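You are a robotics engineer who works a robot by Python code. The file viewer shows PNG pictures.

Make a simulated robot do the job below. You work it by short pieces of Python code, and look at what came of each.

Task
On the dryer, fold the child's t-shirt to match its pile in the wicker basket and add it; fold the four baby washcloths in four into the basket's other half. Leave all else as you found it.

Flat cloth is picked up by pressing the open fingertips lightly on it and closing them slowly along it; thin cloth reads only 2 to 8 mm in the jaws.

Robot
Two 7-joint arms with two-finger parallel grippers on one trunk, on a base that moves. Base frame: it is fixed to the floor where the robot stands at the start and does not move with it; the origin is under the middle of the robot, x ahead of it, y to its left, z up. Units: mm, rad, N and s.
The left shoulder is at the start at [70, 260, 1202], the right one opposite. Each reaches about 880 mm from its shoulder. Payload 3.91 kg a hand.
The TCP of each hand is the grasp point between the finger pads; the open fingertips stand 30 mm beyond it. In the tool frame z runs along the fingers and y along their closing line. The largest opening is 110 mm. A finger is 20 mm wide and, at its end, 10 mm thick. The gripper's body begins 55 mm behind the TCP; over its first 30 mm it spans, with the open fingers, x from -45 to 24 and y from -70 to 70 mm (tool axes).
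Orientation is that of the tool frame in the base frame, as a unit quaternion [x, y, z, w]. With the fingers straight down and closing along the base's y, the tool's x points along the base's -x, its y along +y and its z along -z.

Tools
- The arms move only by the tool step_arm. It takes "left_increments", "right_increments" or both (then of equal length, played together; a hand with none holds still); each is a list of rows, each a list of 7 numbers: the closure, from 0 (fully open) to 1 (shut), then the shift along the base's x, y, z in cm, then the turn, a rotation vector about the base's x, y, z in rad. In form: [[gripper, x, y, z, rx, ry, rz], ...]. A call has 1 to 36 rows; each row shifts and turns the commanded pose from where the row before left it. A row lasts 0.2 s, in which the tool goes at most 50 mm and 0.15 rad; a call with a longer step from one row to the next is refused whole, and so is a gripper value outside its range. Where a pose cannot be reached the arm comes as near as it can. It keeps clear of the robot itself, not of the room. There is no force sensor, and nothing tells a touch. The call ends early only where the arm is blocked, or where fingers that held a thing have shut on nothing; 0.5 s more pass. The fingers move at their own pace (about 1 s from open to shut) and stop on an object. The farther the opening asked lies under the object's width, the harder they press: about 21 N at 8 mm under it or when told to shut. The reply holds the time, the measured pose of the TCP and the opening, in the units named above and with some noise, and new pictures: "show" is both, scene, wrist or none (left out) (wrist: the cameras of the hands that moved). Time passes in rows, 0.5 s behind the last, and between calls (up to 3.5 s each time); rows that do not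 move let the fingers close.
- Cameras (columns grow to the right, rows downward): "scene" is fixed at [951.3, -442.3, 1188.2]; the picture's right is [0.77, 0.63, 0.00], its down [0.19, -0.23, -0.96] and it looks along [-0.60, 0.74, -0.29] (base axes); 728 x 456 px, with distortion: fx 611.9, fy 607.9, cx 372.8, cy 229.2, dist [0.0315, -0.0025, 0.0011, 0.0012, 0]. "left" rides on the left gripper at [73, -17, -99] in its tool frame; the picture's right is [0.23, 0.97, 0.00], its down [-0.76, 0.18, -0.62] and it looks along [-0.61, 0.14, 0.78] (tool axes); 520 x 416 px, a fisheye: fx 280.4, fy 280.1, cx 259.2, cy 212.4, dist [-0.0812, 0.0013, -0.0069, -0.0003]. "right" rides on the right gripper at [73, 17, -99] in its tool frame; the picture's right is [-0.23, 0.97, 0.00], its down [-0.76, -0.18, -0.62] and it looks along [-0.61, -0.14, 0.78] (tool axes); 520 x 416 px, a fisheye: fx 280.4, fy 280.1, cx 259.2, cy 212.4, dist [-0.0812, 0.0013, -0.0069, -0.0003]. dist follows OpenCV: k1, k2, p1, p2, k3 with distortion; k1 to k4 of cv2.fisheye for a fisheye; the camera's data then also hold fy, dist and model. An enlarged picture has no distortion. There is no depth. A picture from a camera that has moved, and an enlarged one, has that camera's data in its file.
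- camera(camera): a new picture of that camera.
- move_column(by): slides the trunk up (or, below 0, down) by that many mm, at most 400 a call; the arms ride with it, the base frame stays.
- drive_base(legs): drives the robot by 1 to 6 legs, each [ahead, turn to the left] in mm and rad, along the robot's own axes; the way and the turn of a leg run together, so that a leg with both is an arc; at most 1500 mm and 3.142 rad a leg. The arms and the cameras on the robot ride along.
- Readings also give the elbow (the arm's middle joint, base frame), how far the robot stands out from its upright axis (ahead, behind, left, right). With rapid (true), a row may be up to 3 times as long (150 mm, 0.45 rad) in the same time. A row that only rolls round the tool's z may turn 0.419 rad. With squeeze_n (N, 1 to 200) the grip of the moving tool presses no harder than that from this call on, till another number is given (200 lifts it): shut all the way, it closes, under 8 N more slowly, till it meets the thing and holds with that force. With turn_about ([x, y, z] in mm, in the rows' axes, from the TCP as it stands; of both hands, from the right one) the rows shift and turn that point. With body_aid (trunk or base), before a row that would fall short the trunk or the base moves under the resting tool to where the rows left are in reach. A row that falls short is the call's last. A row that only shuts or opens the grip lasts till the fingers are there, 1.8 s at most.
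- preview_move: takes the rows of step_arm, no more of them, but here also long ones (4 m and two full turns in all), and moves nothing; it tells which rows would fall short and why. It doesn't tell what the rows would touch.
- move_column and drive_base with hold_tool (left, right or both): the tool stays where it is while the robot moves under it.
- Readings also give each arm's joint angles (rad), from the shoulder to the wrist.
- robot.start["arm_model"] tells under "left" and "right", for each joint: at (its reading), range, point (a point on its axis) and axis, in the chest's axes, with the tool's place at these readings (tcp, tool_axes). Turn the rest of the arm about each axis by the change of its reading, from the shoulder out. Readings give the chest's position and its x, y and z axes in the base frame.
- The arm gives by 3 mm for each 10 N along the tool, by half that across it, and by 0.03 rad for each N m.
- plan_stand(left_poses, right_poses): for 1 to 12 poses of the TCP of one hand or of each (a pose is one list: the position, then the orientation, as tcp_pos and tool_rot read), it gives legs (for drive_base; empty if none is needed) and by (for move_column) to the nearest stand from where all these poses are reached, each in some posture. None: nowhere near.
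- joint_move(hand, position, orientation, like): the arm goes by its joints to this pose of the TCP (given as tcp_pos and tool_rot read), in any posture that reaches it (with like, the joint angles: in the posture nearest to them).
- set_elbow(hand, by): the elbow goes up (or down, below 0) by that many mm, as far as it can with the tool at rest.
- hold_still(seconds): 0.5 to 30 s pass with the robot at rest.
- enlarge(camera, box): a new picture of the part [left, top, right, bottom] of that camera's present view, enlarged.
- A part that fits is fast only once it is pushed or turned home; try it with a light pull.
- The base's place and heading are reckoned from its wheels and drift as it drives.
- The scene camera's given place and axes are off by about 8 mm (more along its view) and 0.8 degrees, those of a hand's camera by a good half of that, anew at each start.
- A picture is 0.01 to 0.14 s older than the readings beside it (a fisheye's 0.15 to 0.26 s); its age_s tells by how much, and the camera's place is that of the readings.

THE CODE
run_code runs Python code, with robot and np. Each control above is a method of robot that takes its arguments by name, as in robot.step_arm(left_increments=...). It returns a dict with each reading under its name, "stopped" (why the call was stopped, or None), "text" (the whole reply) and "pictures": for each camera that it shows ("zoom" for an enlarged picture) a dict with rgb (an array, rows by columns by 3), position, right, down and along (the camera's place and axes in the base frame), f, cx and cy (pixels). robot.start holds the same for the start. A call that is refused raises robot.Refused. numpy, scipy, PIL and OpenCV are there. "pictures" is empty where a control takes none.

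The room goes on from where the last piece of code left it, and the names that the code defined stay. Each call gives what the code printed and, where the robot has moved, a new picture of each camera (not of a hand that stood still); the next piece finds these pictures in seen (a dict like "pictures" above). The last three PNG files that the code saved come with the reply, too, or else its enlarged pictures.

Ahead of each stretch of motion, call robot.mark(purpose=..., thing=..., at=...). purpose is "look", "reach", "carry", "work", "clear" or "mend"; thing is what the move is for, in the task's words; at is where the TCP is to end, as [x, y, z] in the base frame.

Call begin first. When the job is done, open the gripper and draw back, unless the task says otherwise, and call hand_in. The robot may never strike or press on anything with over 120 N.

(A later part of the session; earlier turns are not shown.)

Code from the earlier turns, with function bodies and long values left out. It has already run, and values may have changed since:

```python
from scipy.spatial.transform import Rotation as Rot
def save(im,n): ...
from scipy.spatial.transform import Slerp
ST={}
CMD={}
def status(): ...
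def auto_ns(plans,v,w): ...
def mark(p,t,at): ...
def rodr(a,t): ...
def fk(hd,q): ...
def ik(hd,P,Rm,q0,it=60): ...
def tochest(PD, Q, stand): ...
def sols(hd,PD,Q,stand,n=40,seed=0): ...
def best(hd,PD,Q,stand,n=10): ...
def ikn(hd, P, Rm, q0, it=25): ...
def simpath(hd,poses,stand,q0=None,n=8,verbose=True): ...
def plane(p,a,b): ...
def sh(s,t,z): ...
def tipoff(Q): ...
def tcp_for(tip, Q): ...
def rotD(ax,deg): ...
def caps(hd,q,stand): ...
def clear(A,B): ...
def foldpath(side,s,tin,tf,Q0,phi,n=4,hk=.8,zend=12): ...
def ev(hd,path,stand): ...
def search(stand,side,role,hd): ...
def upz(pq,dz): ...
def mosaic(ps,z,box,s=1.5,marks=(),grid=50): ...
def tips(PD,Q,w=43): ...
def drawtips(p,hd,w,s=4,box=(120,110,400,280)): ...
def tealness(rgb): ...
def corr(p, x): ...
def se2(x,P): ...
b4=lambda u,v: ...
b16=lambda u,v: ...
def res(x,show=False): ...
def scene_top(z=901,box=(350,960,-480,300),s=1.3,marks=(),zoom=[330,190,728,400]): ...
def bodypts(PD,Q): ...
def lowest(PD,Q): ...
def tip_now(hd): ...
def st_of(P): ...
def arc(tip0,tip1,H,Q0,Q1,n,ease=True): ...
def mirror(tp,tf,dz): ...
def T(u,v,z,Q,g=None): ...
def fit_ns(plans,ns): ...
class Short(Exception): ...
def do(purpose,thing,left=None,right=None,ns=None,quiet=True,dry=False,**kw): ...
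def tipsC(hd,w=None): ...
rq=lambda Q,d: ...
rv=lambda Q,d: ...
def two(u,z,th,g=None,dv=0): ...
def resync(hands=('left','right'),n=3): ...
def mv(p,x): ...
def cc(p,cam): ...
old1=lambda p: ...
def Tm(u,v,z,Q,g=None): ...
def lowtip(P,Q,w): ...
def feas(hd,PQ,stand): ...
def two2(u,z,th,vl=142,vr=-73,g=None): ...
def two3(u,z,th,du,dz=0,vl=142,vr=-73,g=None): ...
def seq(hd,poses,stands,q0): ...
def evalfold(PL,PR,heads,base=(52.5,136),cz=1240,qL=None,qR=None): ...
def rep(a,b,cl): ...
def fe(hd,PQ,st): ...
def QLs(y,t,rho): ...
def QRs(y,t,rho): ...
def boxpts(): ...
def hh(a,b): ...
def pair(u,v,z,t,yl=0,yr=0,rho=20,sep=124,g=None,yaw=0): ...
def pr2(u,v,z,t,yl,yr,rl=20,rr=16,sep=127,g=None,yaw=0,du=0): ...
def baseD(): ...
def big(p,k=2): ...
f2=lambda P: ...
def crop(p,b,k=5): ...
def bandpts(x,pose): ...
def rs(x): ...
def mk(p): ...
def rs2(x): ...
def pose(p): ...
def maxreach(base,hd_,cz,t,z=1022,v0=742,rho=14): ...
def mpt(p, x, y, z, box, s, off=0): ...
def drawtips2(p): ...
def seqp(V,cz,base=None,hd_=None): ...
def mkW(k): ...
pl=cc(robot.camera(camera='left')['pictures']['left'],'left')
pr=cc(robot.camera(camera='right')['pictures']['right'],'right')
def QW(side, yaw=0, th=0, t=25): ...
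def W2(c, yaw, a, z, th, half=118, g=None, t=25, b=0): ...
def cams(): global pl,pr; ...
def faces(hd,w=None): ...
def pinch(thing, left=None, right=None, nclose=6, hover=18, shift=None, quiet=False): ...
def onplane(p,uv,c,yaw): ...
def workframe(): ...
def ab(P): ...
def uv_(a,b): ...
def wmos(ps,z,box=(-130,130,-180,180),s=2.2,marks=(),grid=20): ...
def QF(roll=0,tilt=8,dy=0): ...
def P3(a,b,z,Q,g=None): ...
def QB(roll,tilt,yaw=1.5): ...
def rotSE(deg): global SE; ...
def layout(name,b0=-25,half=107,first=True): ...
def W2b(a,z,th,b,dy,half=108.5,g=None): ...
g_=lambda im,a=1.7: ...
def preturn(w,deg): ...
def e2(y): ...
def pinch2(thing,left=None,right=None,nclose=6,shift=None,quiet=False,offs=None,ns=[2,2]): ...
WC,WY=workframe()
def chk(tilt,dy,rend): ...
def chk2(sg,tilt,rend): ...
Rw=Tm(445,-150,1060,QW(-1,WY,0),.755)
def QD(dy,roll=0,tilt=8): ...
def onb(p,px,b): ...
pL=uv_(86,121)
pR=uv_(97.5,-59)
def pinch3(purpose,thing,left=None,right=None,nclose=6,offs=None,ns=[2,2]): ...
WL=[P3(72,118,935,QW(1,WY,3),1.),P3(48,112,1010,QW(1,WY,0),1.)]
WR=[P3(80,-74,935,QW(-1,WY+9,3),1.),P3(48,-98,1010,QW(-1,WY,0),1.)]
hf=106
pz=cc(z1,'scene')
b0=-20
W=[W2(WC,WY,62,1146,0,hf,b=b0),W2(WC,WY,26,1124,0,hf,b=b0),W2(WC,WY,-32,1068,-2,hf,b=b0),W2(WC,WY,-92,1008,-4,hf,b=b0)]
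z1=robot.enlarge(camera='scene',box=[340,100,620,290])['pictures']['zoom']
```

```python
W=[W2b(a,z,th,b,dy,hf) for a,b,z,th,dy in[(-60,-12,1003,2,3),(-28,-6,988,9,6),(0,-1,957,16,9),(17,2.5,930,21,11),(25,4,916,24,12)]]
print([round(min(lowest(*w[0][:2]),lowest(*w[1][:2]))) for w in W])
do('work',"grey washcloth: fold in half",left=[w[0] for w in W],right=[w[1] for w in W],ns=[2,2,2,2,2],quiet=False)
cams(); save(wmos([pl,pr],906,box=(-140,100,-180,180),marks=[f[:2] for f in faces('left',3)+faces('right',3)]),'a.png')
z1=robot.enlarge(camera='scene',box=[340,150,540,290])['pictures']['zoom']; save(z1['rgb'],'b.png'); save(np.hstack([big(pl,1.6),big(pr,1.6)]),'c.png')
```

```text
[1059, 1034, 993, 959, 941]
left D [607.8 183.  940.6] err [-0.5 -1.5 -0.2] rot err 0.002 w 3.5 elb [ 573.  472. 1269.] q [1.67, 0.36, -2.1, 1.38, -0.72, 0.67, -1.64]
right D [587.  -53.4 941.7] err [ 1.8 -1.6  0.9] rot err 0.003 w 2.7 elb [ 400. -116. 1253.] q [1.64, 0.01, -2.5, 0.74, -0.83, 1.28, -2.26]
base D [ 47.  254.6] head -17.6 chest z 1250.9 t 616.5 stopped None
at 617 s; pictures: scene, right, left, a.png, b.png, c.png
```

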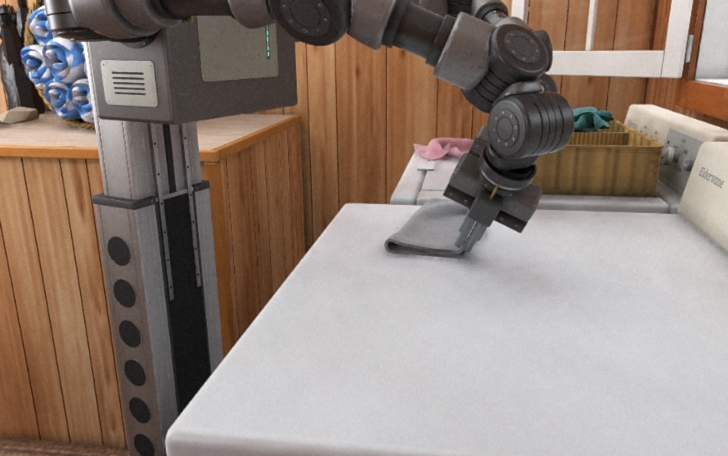

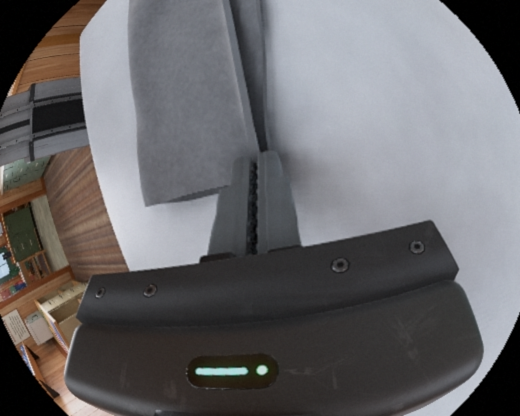

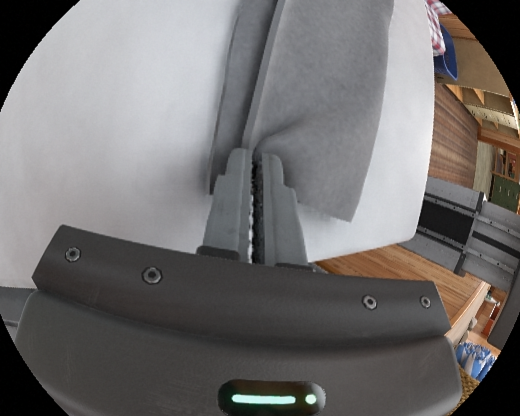

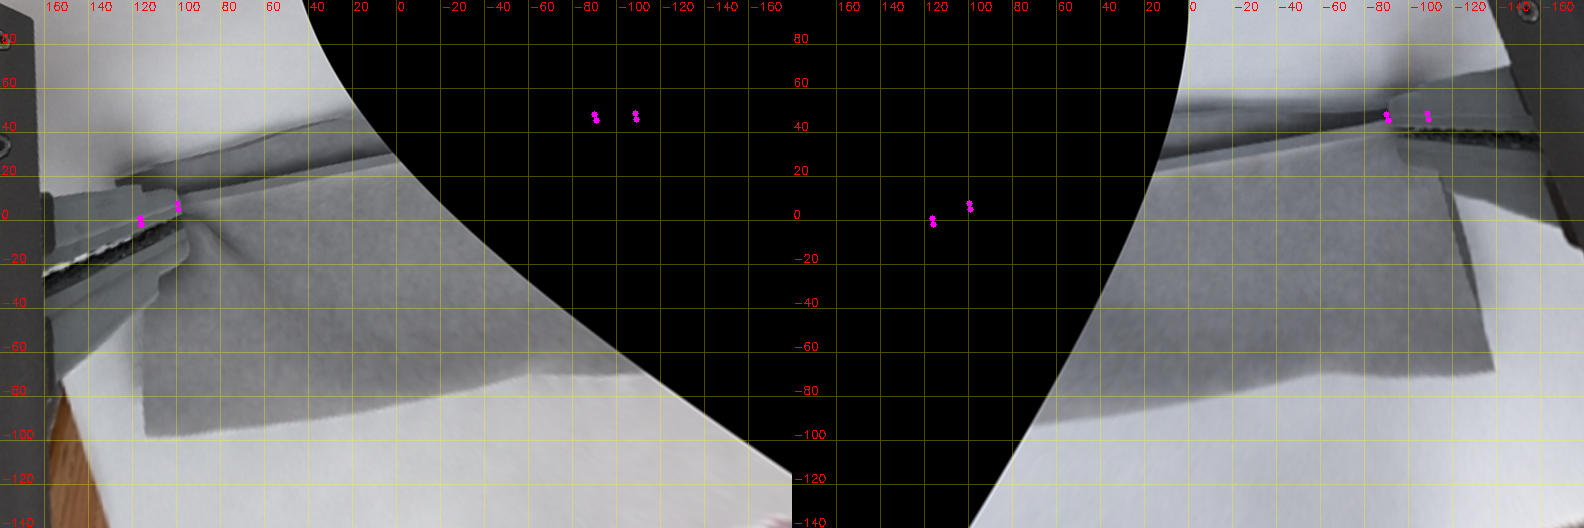

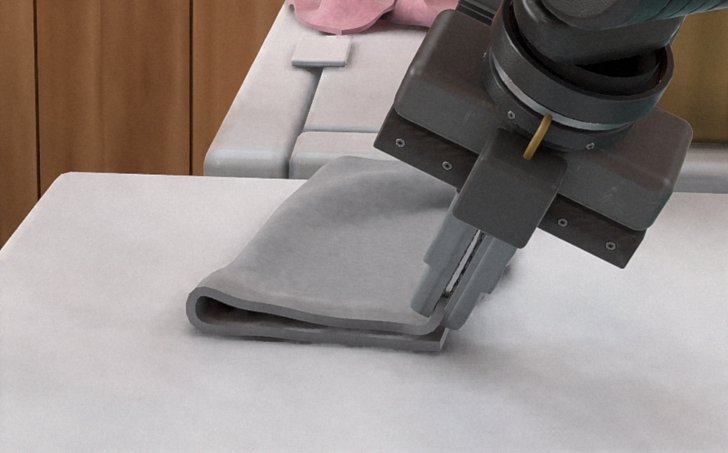

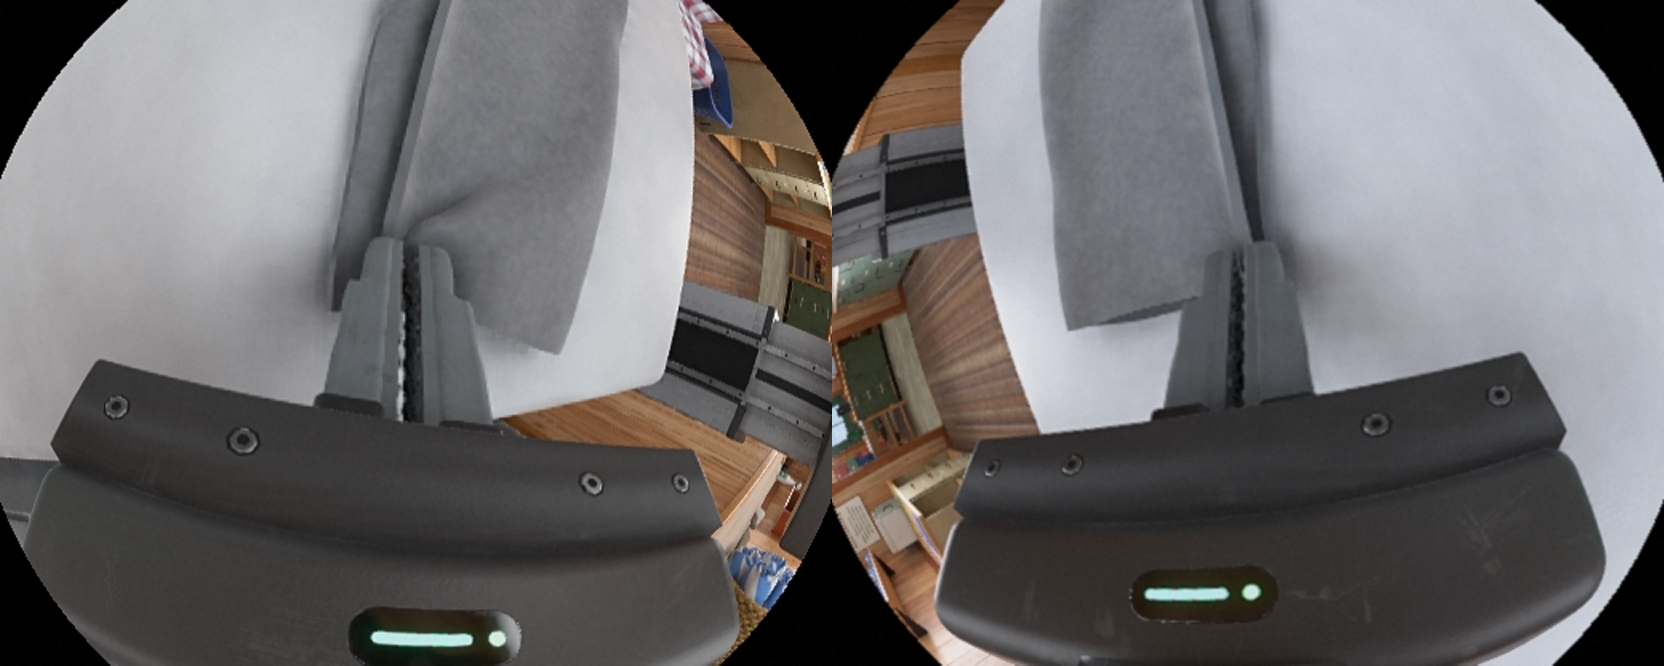

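```python
q_save=list(ST['right_joint angles'])
Lw=P3(-90,300,1030,QF(-11,10,9),.675)
for hd_,tilt,dy in [(None,19,14),(None,24,14),(None,19,20),(-13,19,12),(-10,19,10)]:
    Qp=QF(-8,tilt,dy)
    R=[P3(0,0,995,Slerp([0,1],Rot.concatenate([CMD['right'][1],Qp]))(.6),.7),P3(-34,112,948,Qp,.7),P3(-34,112,905.8,Qp,.7),P3(-29,78,962,Qp,1),P3(-17,0,1014,QF(4,18,9),1),P3(-2,-108,930,QF(27,10,9),1)]
    print(hd_,tilt,dy); seqp(list(zip([Lw]*6,R)),1251,hd_=hd_)
print((Lw[0]+tipoff(Lw[1])).round())
```

```text
None 19 14
L err [0 0 0 0 0 0] mar [0.2 0.2 0.2 0.2 0.2 0.2] | R err [0 0 0 0 0 0] mar [0.3 0.1 0.  0.1 0.2 0.5] | clr [227  75  70 110 188 356]
  hh [213, 71, 102, 94, 190, 347] low [1058, 1003, 961, 1017, 1076, 966]
None 24 14
L err [0 0 0 0 0 0] mar [0.2 0.2 0.2 0.2 0.2 0.2] | R err [0 0 0 0 0 0] mar [0.3 0.1 0.  0.1 0.2 0.5] | clr [229  80  74 114 188 356]
  hh [215, 72, 103, 95, 190, 347] low [1056, 997, 955, 1011, 1076, 966]
None 19 20
L err [0 0 0 0 0 0] mar [0.2 0.2 0.2 0.2 0.2 0.2] | R err [0 0 0 0 0 0] mar [0.3 0.1 0.1 0.1 0.2 0.5] | clr [230  83  80 116 188 356]
  hh [215, 72, 103, 97, 190, 347] low [1058, 1003, 961, 1017, 1076, 966]
-13 19 12
L err [0 0 0 0 0 0] mar [0.3 0.3 0.3 0.3 0.3 0.3] | R err [0 0 0 0 0 0] mar [0.3 0.1 0.1 0.1 0.3 0.5] | clr [226  72  66 108 188 356]
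  hh [212, 70, 102, 94, 190, 347] low [1058, 1003, 961, 1017, 1076, 966]
-10 19 10
L err [0 0 0 0 0 0] mar [0.3 0.3 0.3 0.3 0.3 0.3] | R err [0 0 0 0 0 0] mar [0.3 0.2 0.1 0.2 0.3 0.4] | clr [225  70  62 105 188 356]
  hh [212, 70, 102, 93, 190, 347] low [1059, 1003, 961, 1017, 1076, 966]
[ 565.  384. 1030.]
at 617 s; pictures: none, as the robot has not moved
```

```python
w=W2b(28,914,24,4,9.5,hf,1.)
do('work',"grey washcloth: fold in half",left=[w[0]],right=[w[1]],ns=[2])
W=[W2b(34,915,24,5,9.5,hf,.8),W2b(42,932,21,6,9.5,hf+5,.8)]
do('clear',"grey washcloth",left=[w[0] for w in W],right=[w[1] for w in W],ns=[3,2])
Qp=QF(-8,19,14)
Sr=Slerp([0,1],Rot.concatenate([CMD['right'][1],Qp])); Sl=Slerp([0,1],Rot.concatenate([CMD['left'][1],Lw[1]]))
WR=[P3(52,-100,975,Sr(.2),.78),P3(5,0,995,Sr(.7),.72),P3(-30,112,950,Qp,.7)]
WL=[P3(5,145,985,Sl(.2),.78),P3(-55,245,1025,Sl(.7),.7),Lw]
seqp(list(zip(WL,WR)),1251)
do('reach','grey washcloth: left end',left=WL,right=WR,quiet=False)
cams(); save(wmos([pr,pl],907,box=(-120,80,-150,170),s=2.4,marks=[f[:2] for f in faces('right')]),'a.png')
z1=robot.enlarge(camera='scene',box=[360,160,540,285])['pictures']['zoom']; save(z1['rgb'],'b.png')
```

```text
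L err [0 0 0] mar [0.5 0.4 0.2] | R err [0 0 0] mar [0.2 0.3 0.1] | clr [184 179  75]
  hh [180, 157, 70] low [1017, 1063, 1005]
left D [ 559.8  390.6 1058.9] err [-1.2 -0.  -0.1] rot err 0.006 w 35.1 elb [ 499.  675. 1363.] q [2.08, 0.9, -2.01, 2.3, -1.14, 0.04, -0.01]
right D [557.2 190.3 979.2] err [ 0.8 -1.1  1.1] rot err 0.003 w 33.5 elb [ 408.   22. 1310.] q [1.77, -0.33, -1.92, 1.44, -1.31, -0.1, -0.07]
base D [ 47.  254.6] head -17.6 chest z 1250.5 t 624.1 stopped None
at 624 s; pictures: scene, right, left, a.png, b.png
```

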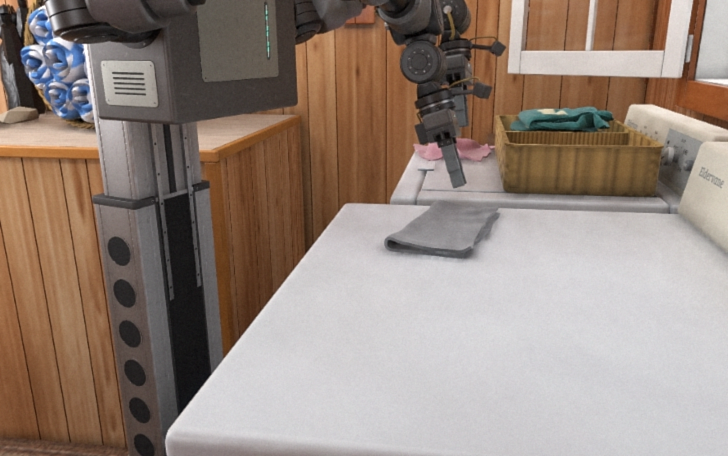

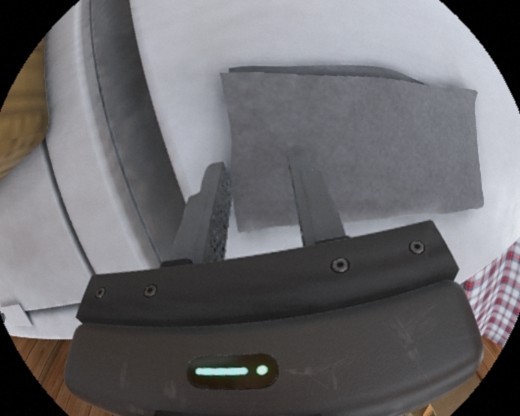

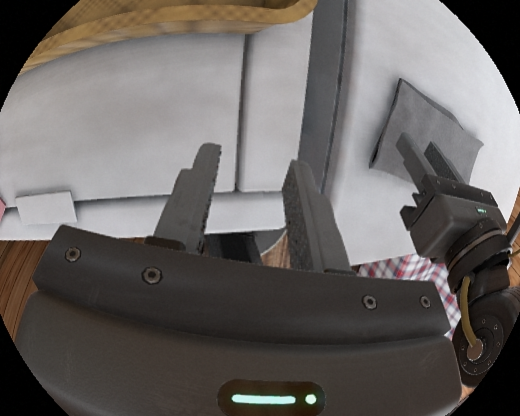

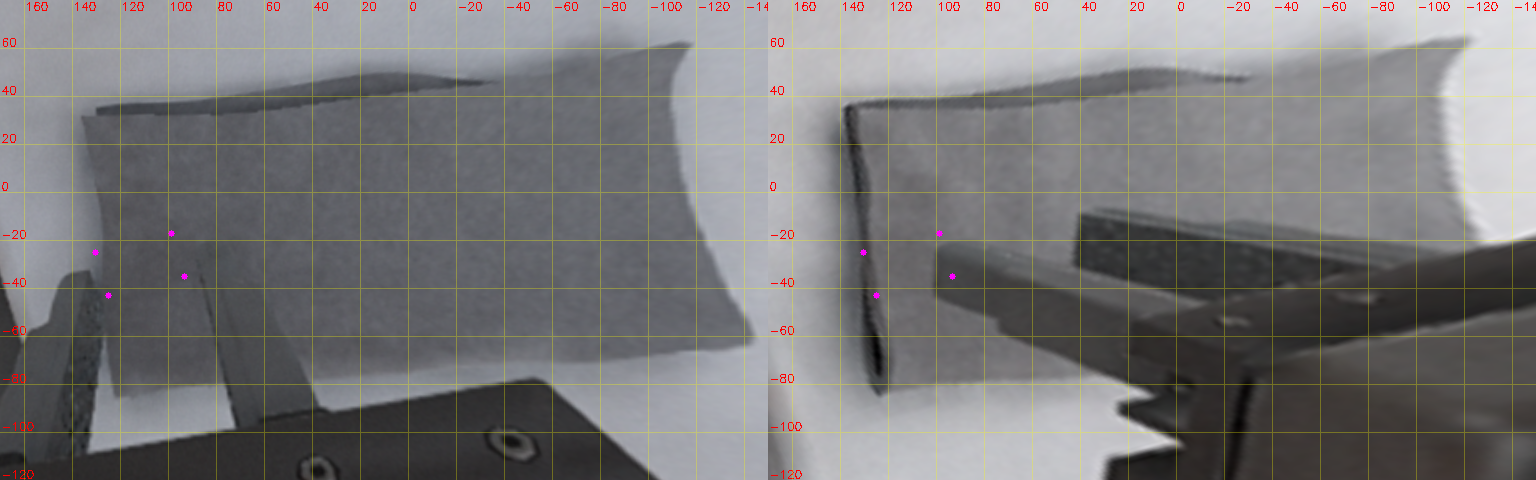

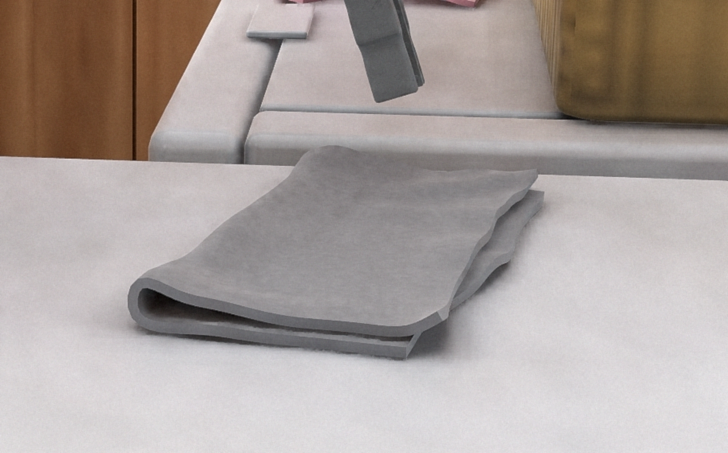

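```python
Qp=QF(-8,19,12); p=uv_(-20,119.5)
pinch3('reach','grey washcloth: left end',right=(p[0],p[1],905.8,Qp,.7,-e2(WY+102)))
do('work','grey washcloth: fold in four',right=[P3(-17,102,925,Qp,1.),P3(-14,84,962,QF(-8,19,11),1.)],ns=[2,2],quiet=False)
cams(); 
z=robot.enlarge(camera='left',box=[370,110,450,200])['pictures']['zoom']; save(g_(z['rgb'],1.3),'a.png')
z1=robot.enlarge(camera='scene',box=[360,140,540,285])['pictures']['zoom']; save(z1['rgb'],'b.png'); save(big(pr,2),'c.png')
```

```text
left D [ 559.1  390.4 1059.2] err [-1.9 -0.2  0.2] rot err 0.006 w 35.1 elb [ 499.  675. 1363.] q [2.08, 0.9, -2.01, 2.3, -1.14, 0.04, -0.01]
right D [568.5 181.9 937.5] err [ 1.3 -1.6  3.6] rot err 0.005 w 5.5 elb [ 411.   24. 1278.] q [1.69, -0.34, -1.99, 1.35, -1.26, -0.14, -0.1]
base D [ 47.1 254.5] head -17.6 chest z 1250.5 t 627.0 stopped None
left D [ 559.5  390.2 1059.2] err [-1.6 -0.4  0.2] rot err 0.006 w 35.1 elb [ 499.  675. 1363.] q [2.08, 0.9, -2.01, 2.3, -1.14, 0.04, -0.01]
right D [564.5 158.3 991.2] err [ 1.  -2.1  1.1] rot err 0.004 w 4.7 elb [ 405.    2. 1331.] q [1.83, -0.27, -1.97, 1.49, -1.26, -0.05, -0.03]
base D [ 47.  254.6] head -17.6 chest z 1250.7 t 628.3 stopped None
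at 628 s; pictures: scene, right, a.png, b.png, c.png
```

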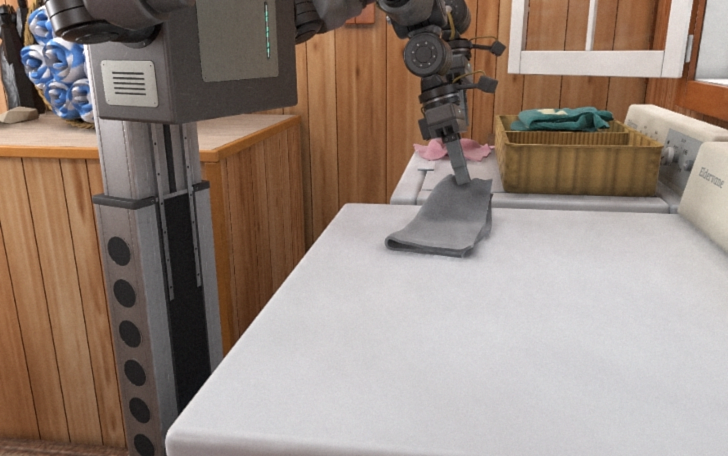

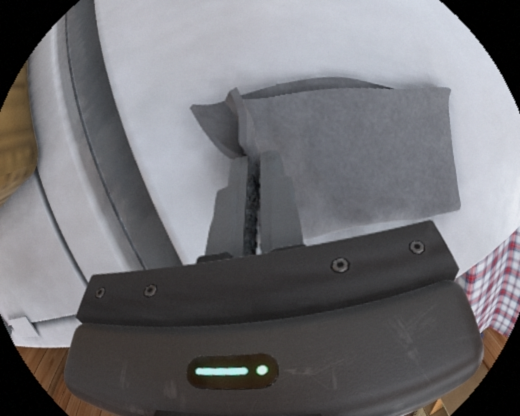

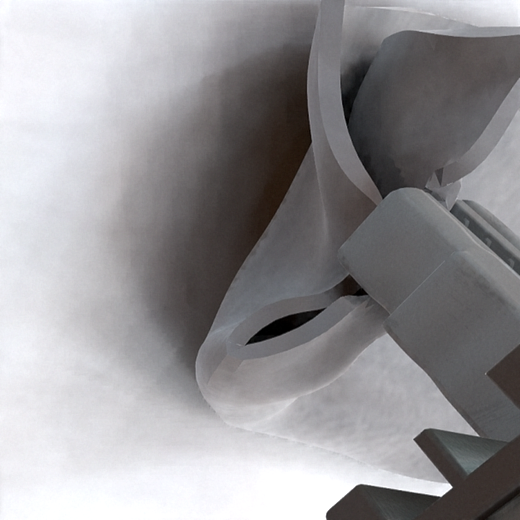

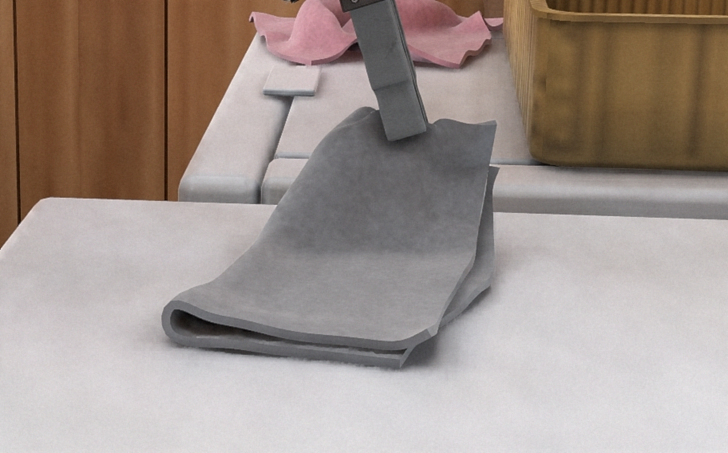

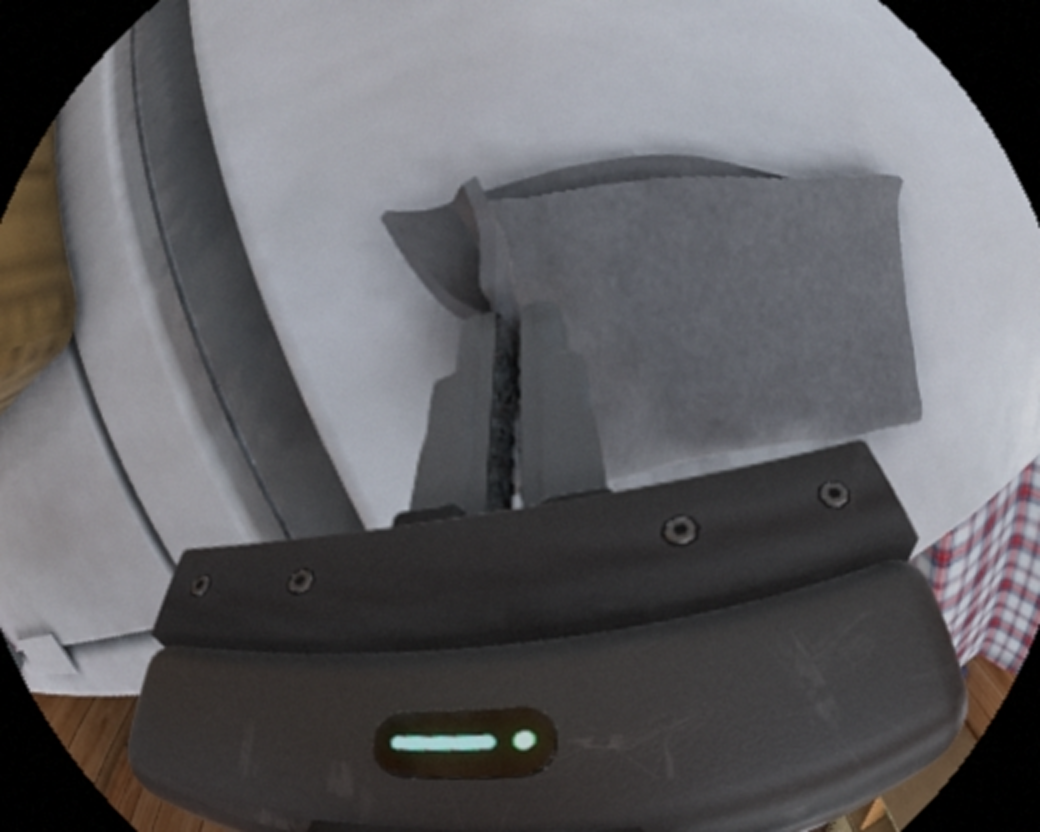

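```python
W=[P3(-10,44,1004,QF(-4,19,10),1.),P3(-6,0,1014,QF(4,18,10),1.),P3(-2,-52,996,QF(14,16,10),1.),P3(1,-86,962,QF(23,13,10),1.),P3(3,-101,930,QF(28,10,10),1.)]
do('work','grey washcloth: fold in four',right=W,ns=[2,2,2,2,2],quiet=False)
cams(); save(wmos([pr,pl],912,box=(-110,90,-170,60),s=3,marks=[f[:2] for f in faces('right',5)]),'a.png')
z1=robot.enlarge(camera='scene',box=[360,160,540,285])['pictures']['zoom']; save(z1['rgb'],'b.png'); save(big(pr,2),'c.png')
```

```text
left D [ 559.8  389.8 1059.1] err [-1.2 -0.8  0.1] rot err 0.006 w 35.1 elb [ 499.  675. 1364.] q [2.07, 0.9, -2.02, 2.3, -1.14, 0.04, -0.01]
right D [528.2 -41.8 957. ] err [ 2.1 -2.6  0.9] rot err 0.003 w 4.7 elb [ 288. -299. 1253.] q [1.6, 0.61, -1.86, 1.76, -0.8, 0.1, -0.54]
base D [ 47.1 254.5] head -17.6 chest z 1251.5 t 630.9 stopped None
at 631 s; pictures: scene, right, a.png, b.png, c.png
```

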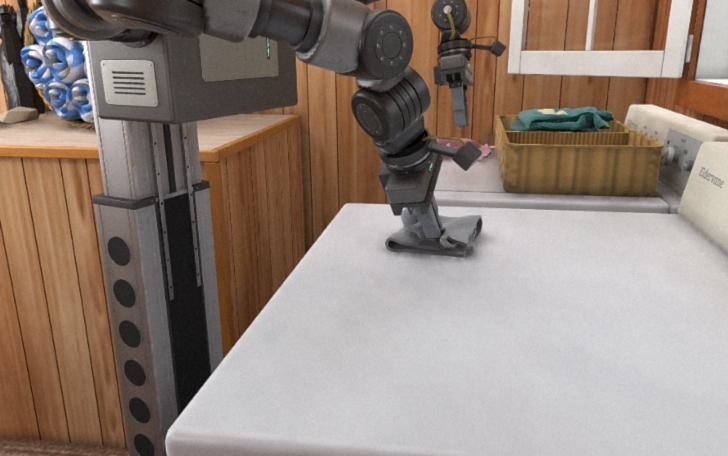

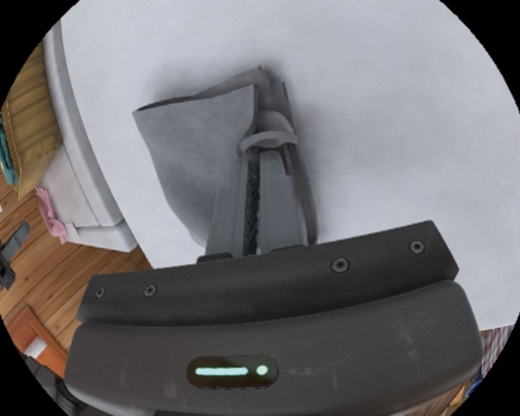

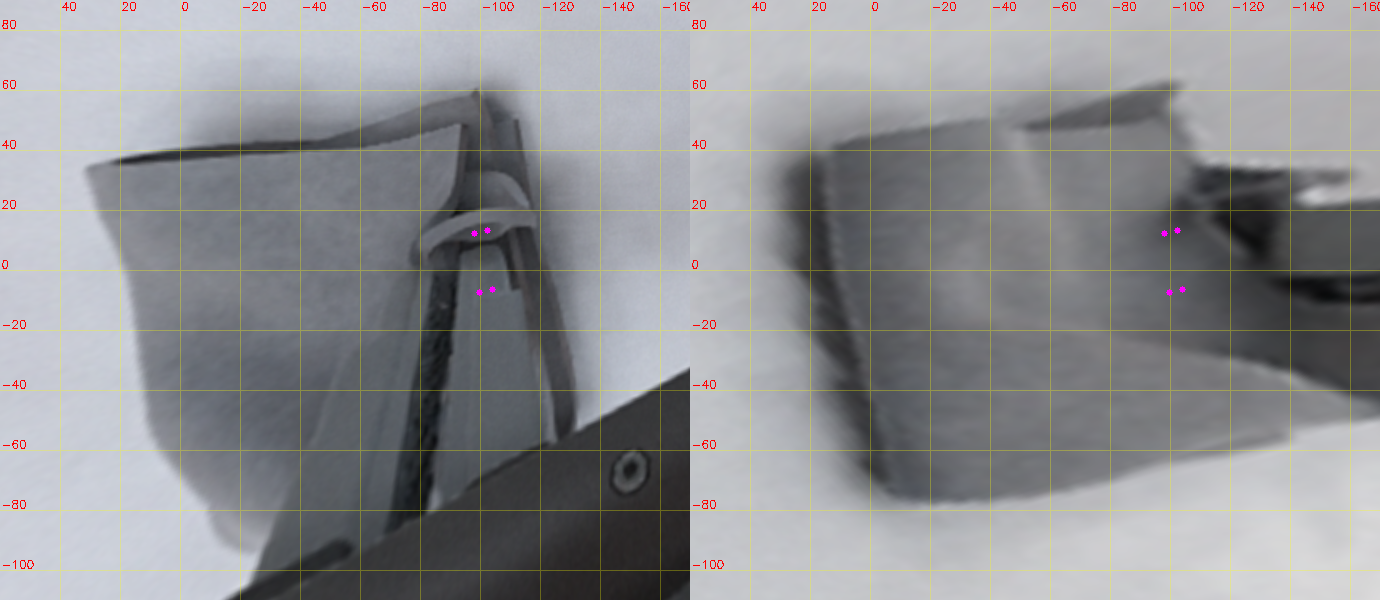

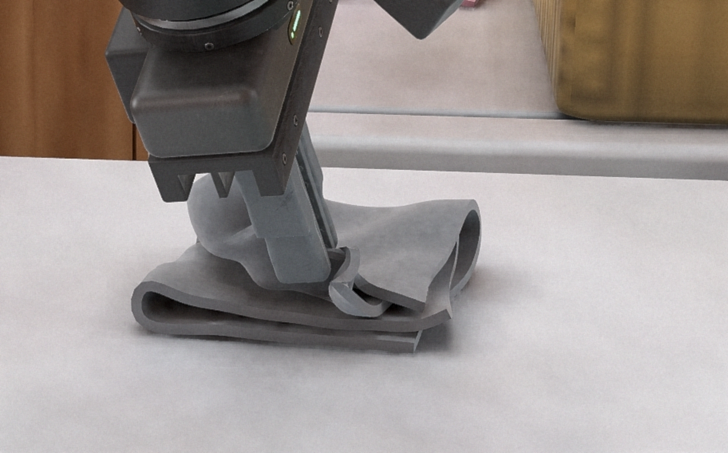

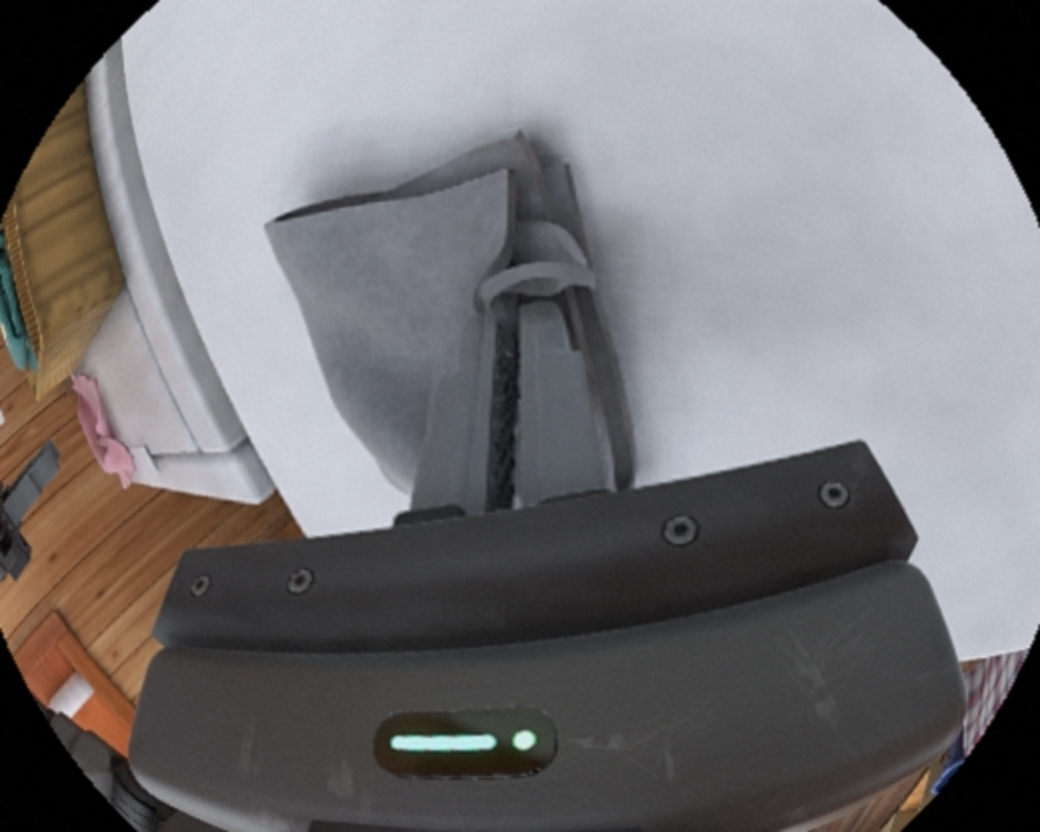

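```python
do('work','grey washcloth: fold in four',right=[P3(5,-108,929,QF(28,9,10),1.)],ns=[1])
W=[P3(6,-114,930,QF(23,8,10),.85),P3(11,-131,926,QF(12,7,10),.85),P3(16,-154,925,QF(4,6,10),.85),P3(10,-190,980,QF(0,8,6),.8)]
do('clear','grey washcloth',right=W,ns=[3,2,2,2],quiet=False)
cams(); save(wmos([pr,pl],912,box=(-110,90,-170,60),s=3),'a.png')
z1=robot.enlarge(camera='scene',box=[360,160,540,285])['pictures']['zoom']; save(z1['rgb'],'b.png'); save(big(pr,2),'c.png')
```

```text
left D [ 560.1  390.1 1058.8] err [-0.9 -0.5 -0.2] rot err 0.006 w 35.1 elb [ 499.  675. 1363.] q [2.08, 0.9, -2.01, 2.3, -1.14, 0.04, -0.01]
right D [ 509.8 -113.9 1010.3] err [ 1.  -1.7  0.6] rot err 0.008 w 21.4 elb [ 308. -264. 1340.] q [1.86, 0.49, -1.98, 1.8, -1.19, 0.06, -0.39]
base D [ 47.1 254.5] head -17.6 chest z 1251.1 t 634.7 stopped None
at 635 s; pictures: scene, right, a.png, b.png, c.png
```

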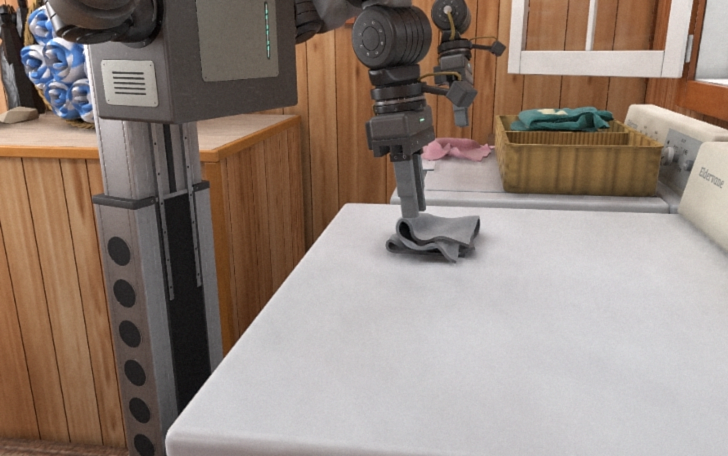

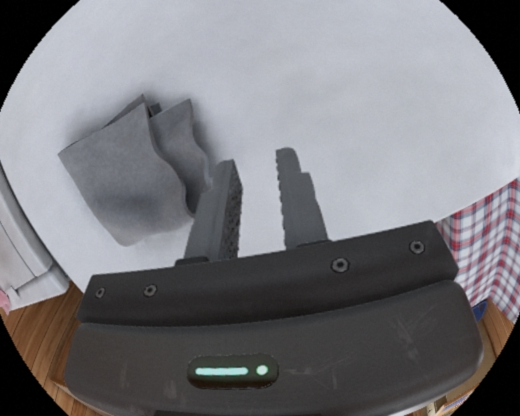

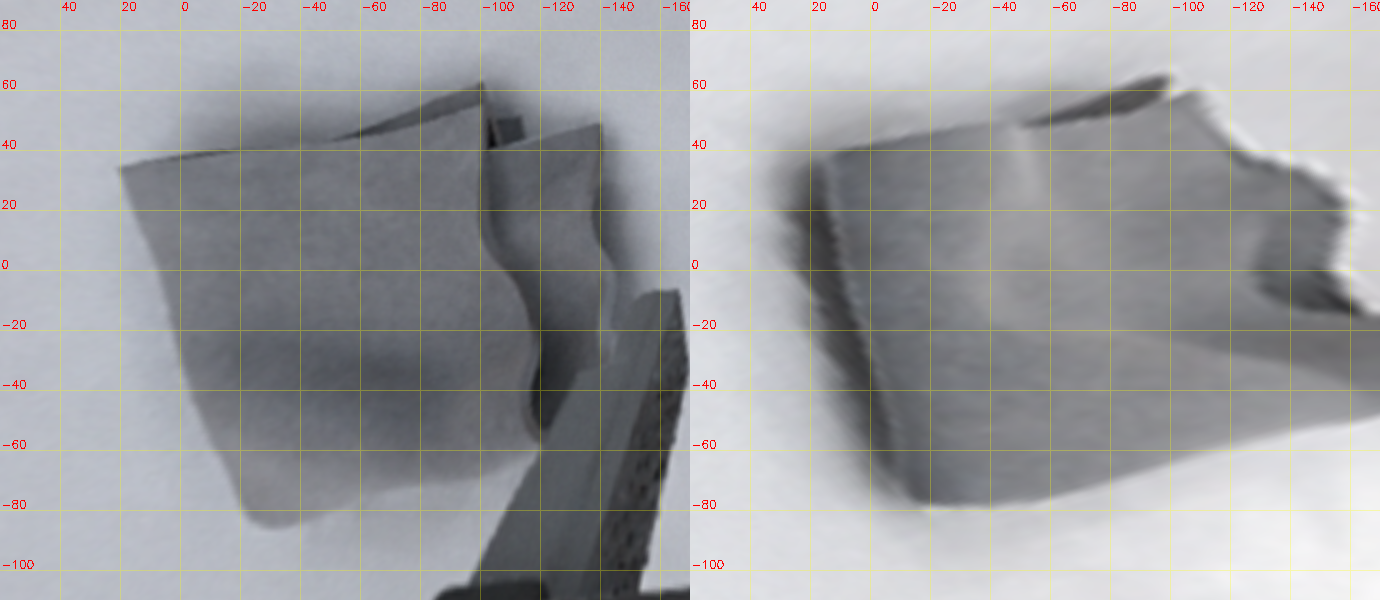

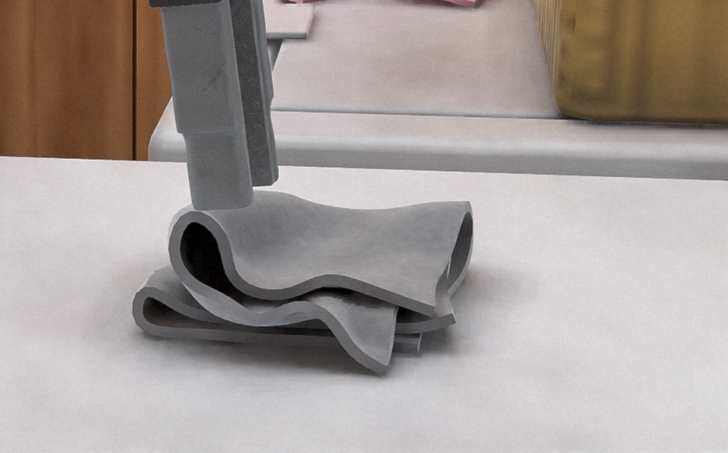

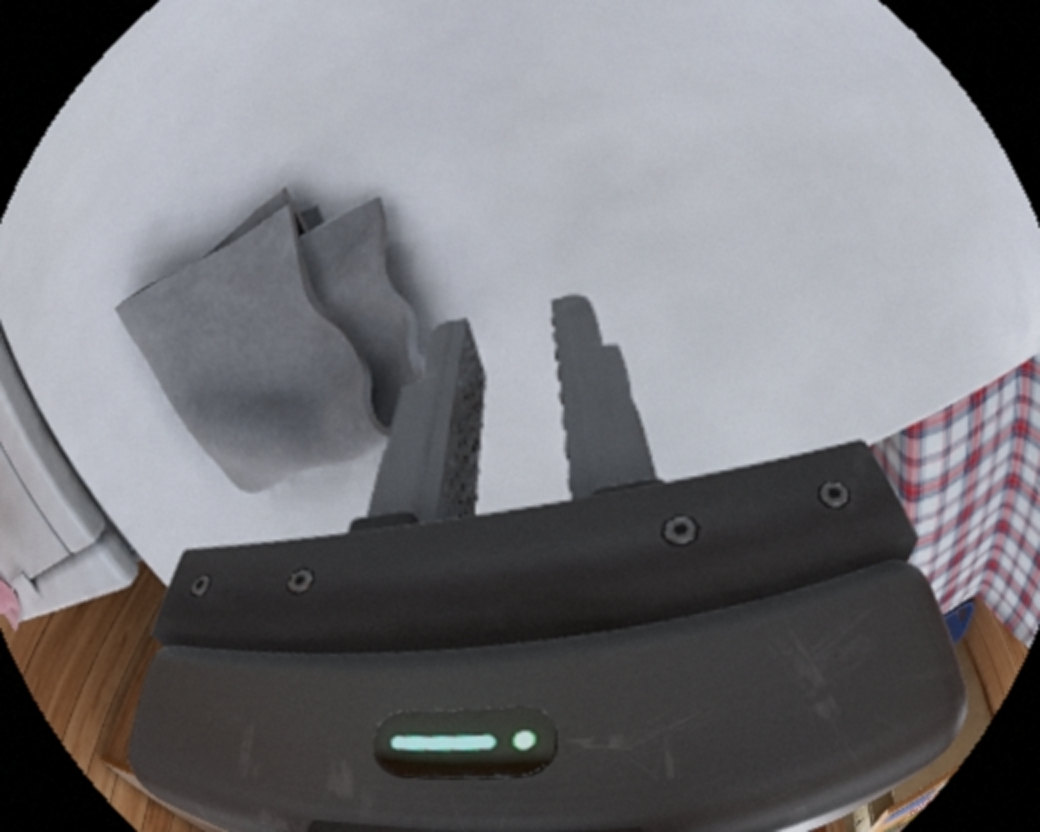

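```python
Qf=QF(-11,10,14)
Sr=Slerp([0,1],Rot.concatenate([CMD['right'][1],Rw[1]]))
WL=[P3(-50,140,1015,QF(-11,10,12),.64),P3(-17,-13,968,Qf,.61)]
WR=[Tm(470,-150,1030,Sr(.55),.77),Rw]
seqp(list(zip(WL+[P3(-14,-32,910,Qf,1),P3(-8,-55,1005,Qf,1)],WR+[Rw]*2)),1251)
do('reach','grey washcloth: thick fold',left=WL,right=WR,lead='left',quiet=False)
cams(); save(wmos([pl],915,box=(-110,90,-170,60),s=3.5,marks=[f[:2] for f in faces('left')]),'a.png'); save(big(pl,2),'c.png')
```

```text
L err [0 0 0 0] mar [0.2 0.4 0.3 0.3] | R err [0 0 0 0] mar [0.3 0.5 0.5 0.5] | clr [286 164 151 118]
  hh [277, 171, 193, 117] low [1076, 1029, 971, 1066]
left D [535.   69.  996.2] err [-0.7 -0.8 -0.8] rot err 0.005 w 44.1 elb [ 536.  339. 1333.] q [1.82, -0.0, -1.93, 1.68, -1.07, -0.02, 0.39]
right D [ 441.7 -164.2 1087.9] err [ 0.5 -2.1  0.7] rot err 0.005 w 27.7 elb [ 177. -352. 1358.] q [2.05, 0.89, -2.02, 1.89, -1.01, 0.49, -2.04]
base D [ 47.1 254.5] head -17.6 chest z 1250.6 t 638.8 stopped None
at 639 s; pictures: scene, right, left, a.png, c.png
```

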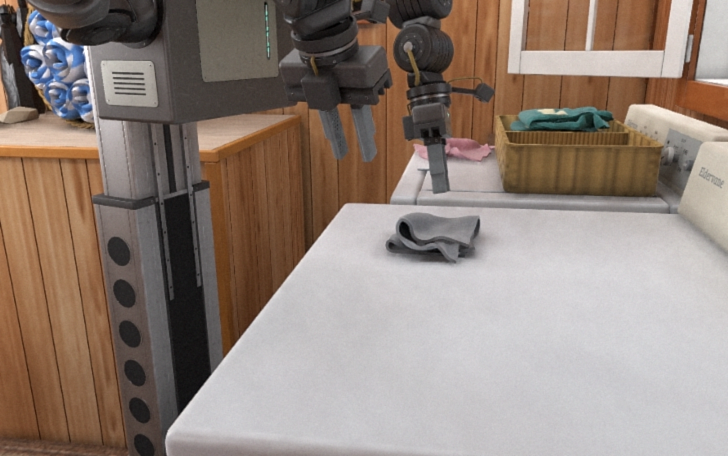

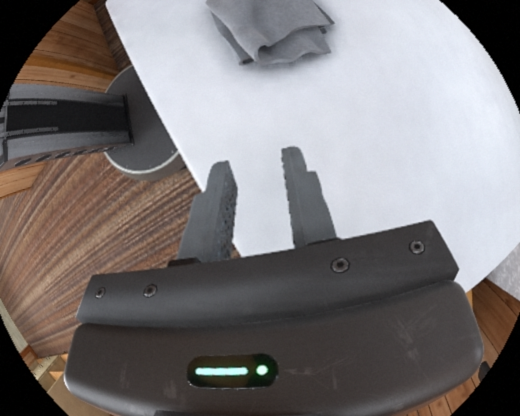

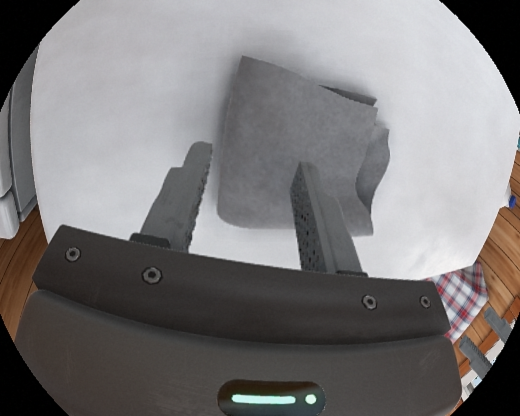

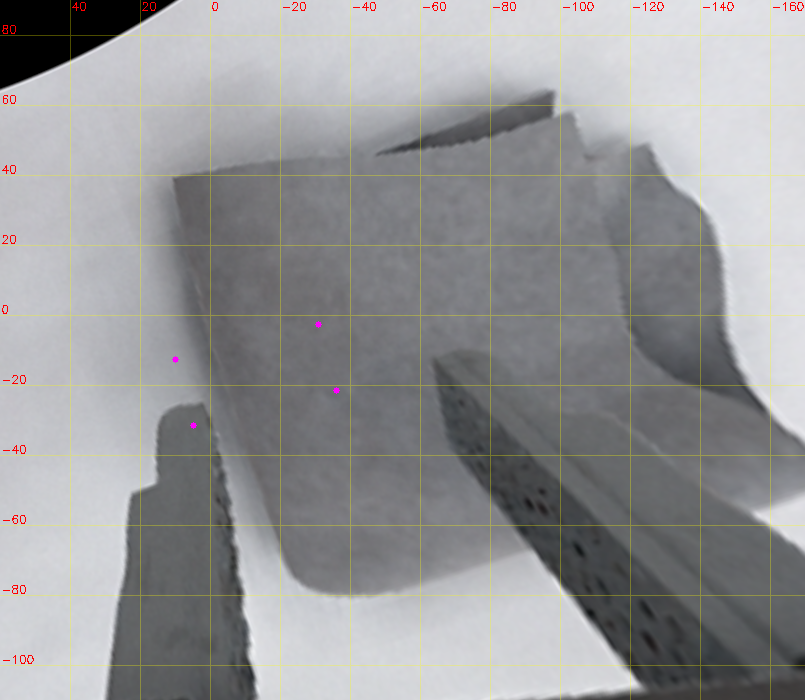

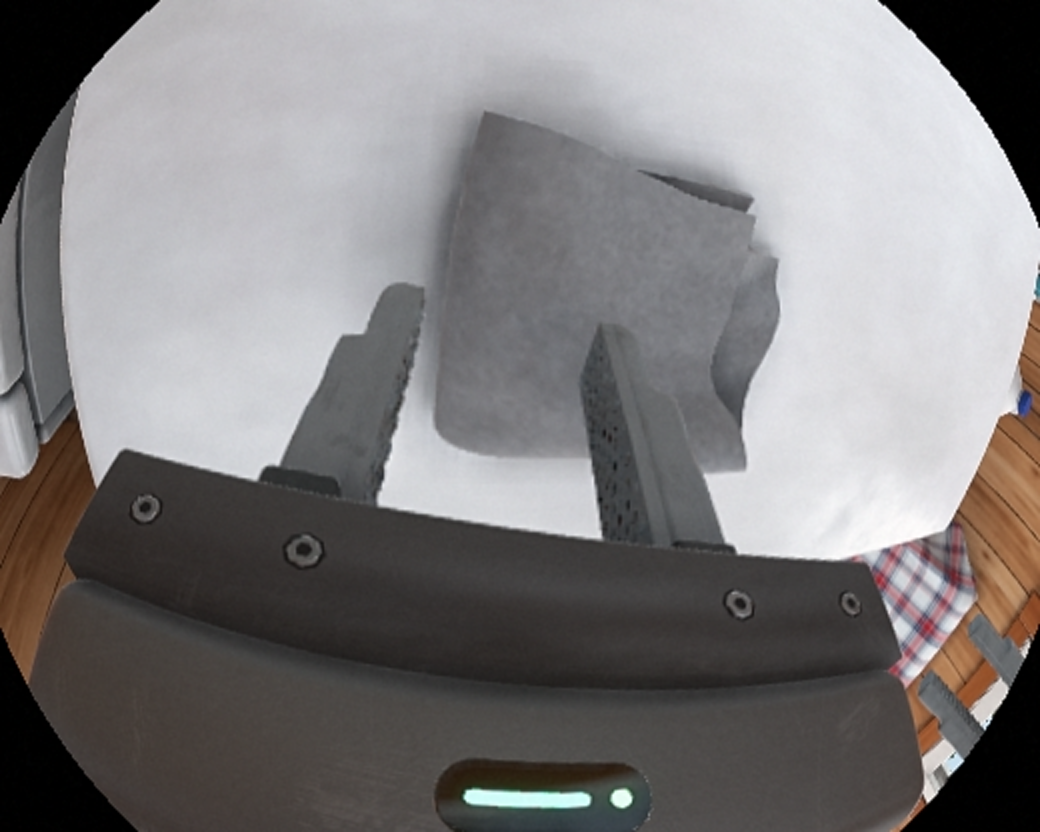

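```python
Qf=QF(-11,10,14); p=uv_(-13,-18.5)
pinch3('reach','grey washcloth: thick fold',left=(p[0],p[1],910,Qf,.585,-e2(WY+104)),offs={'left':(0,0,34)},nclose=7)
do('carry','grey washcloth: to the basket',left=[P3(-7,-45,945,Qf,1.),P3(-2,-58,1005,Qf,1.),P3(5,-42,1085,QF(-12,10,14),1.)],ns=[2,2,3],quiet=False)
cams(); z1=robot.enlarge(camera='scene',box=[340,80,580,280])['pictures']['zoom']; save(z1['rgb'],'b.png')
z=robot.enlarge(camera='right',box=[160,0,420,150])['pictures']['zoom']; save(z['rgb'],'c.png'); save(big(pl,2),'a.png')
```

```text
left D [535.6  43.5 940.8] err [-1.1 -1.1  1.8] rot err 0.006 w 9.8 elb [ 529.  308. 1291.] q [1.71, -0.09, -1.99, 1.53, -1.02, -0.07, 0.33]
right D [ 441.5 -164.4 1087.7] err [ 0.4 -2.4  0.5] rot err 0.005 w 27.7 elb [ 177. -352. 1358.] q [2.04, 0.89, -2.02, 1.89, -1.01, 0.49, -2.04]
base D [ 47.1 254.5] head -17.6 chest z 1250.9 t 642.0 stopped None
left D [ 547.6   34.  1113.9] err [-0.4 -2.   0. ] rot err 0.005 w 9.0 elb [ 505.  328. 1404.] q [2.01, -0.05, -1.82, 1.51, -1.16, 0.23, 0.32]
right D [ 442.1 -165.  1087.3] err [ 0.9 -2.9  0.1] rot err 0.005 w 27.7 elb [ 177. -352. 1357.] q [2.04, 0.89, -2.02, 1.89, -1.01, 0.49, -2.04]
base D [ 47.  254.6] head -17.6 chest z 1250.3 t 644.0 stopped None
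at 644 s; pictures: scene, left, b.png, c.png, a.png
```

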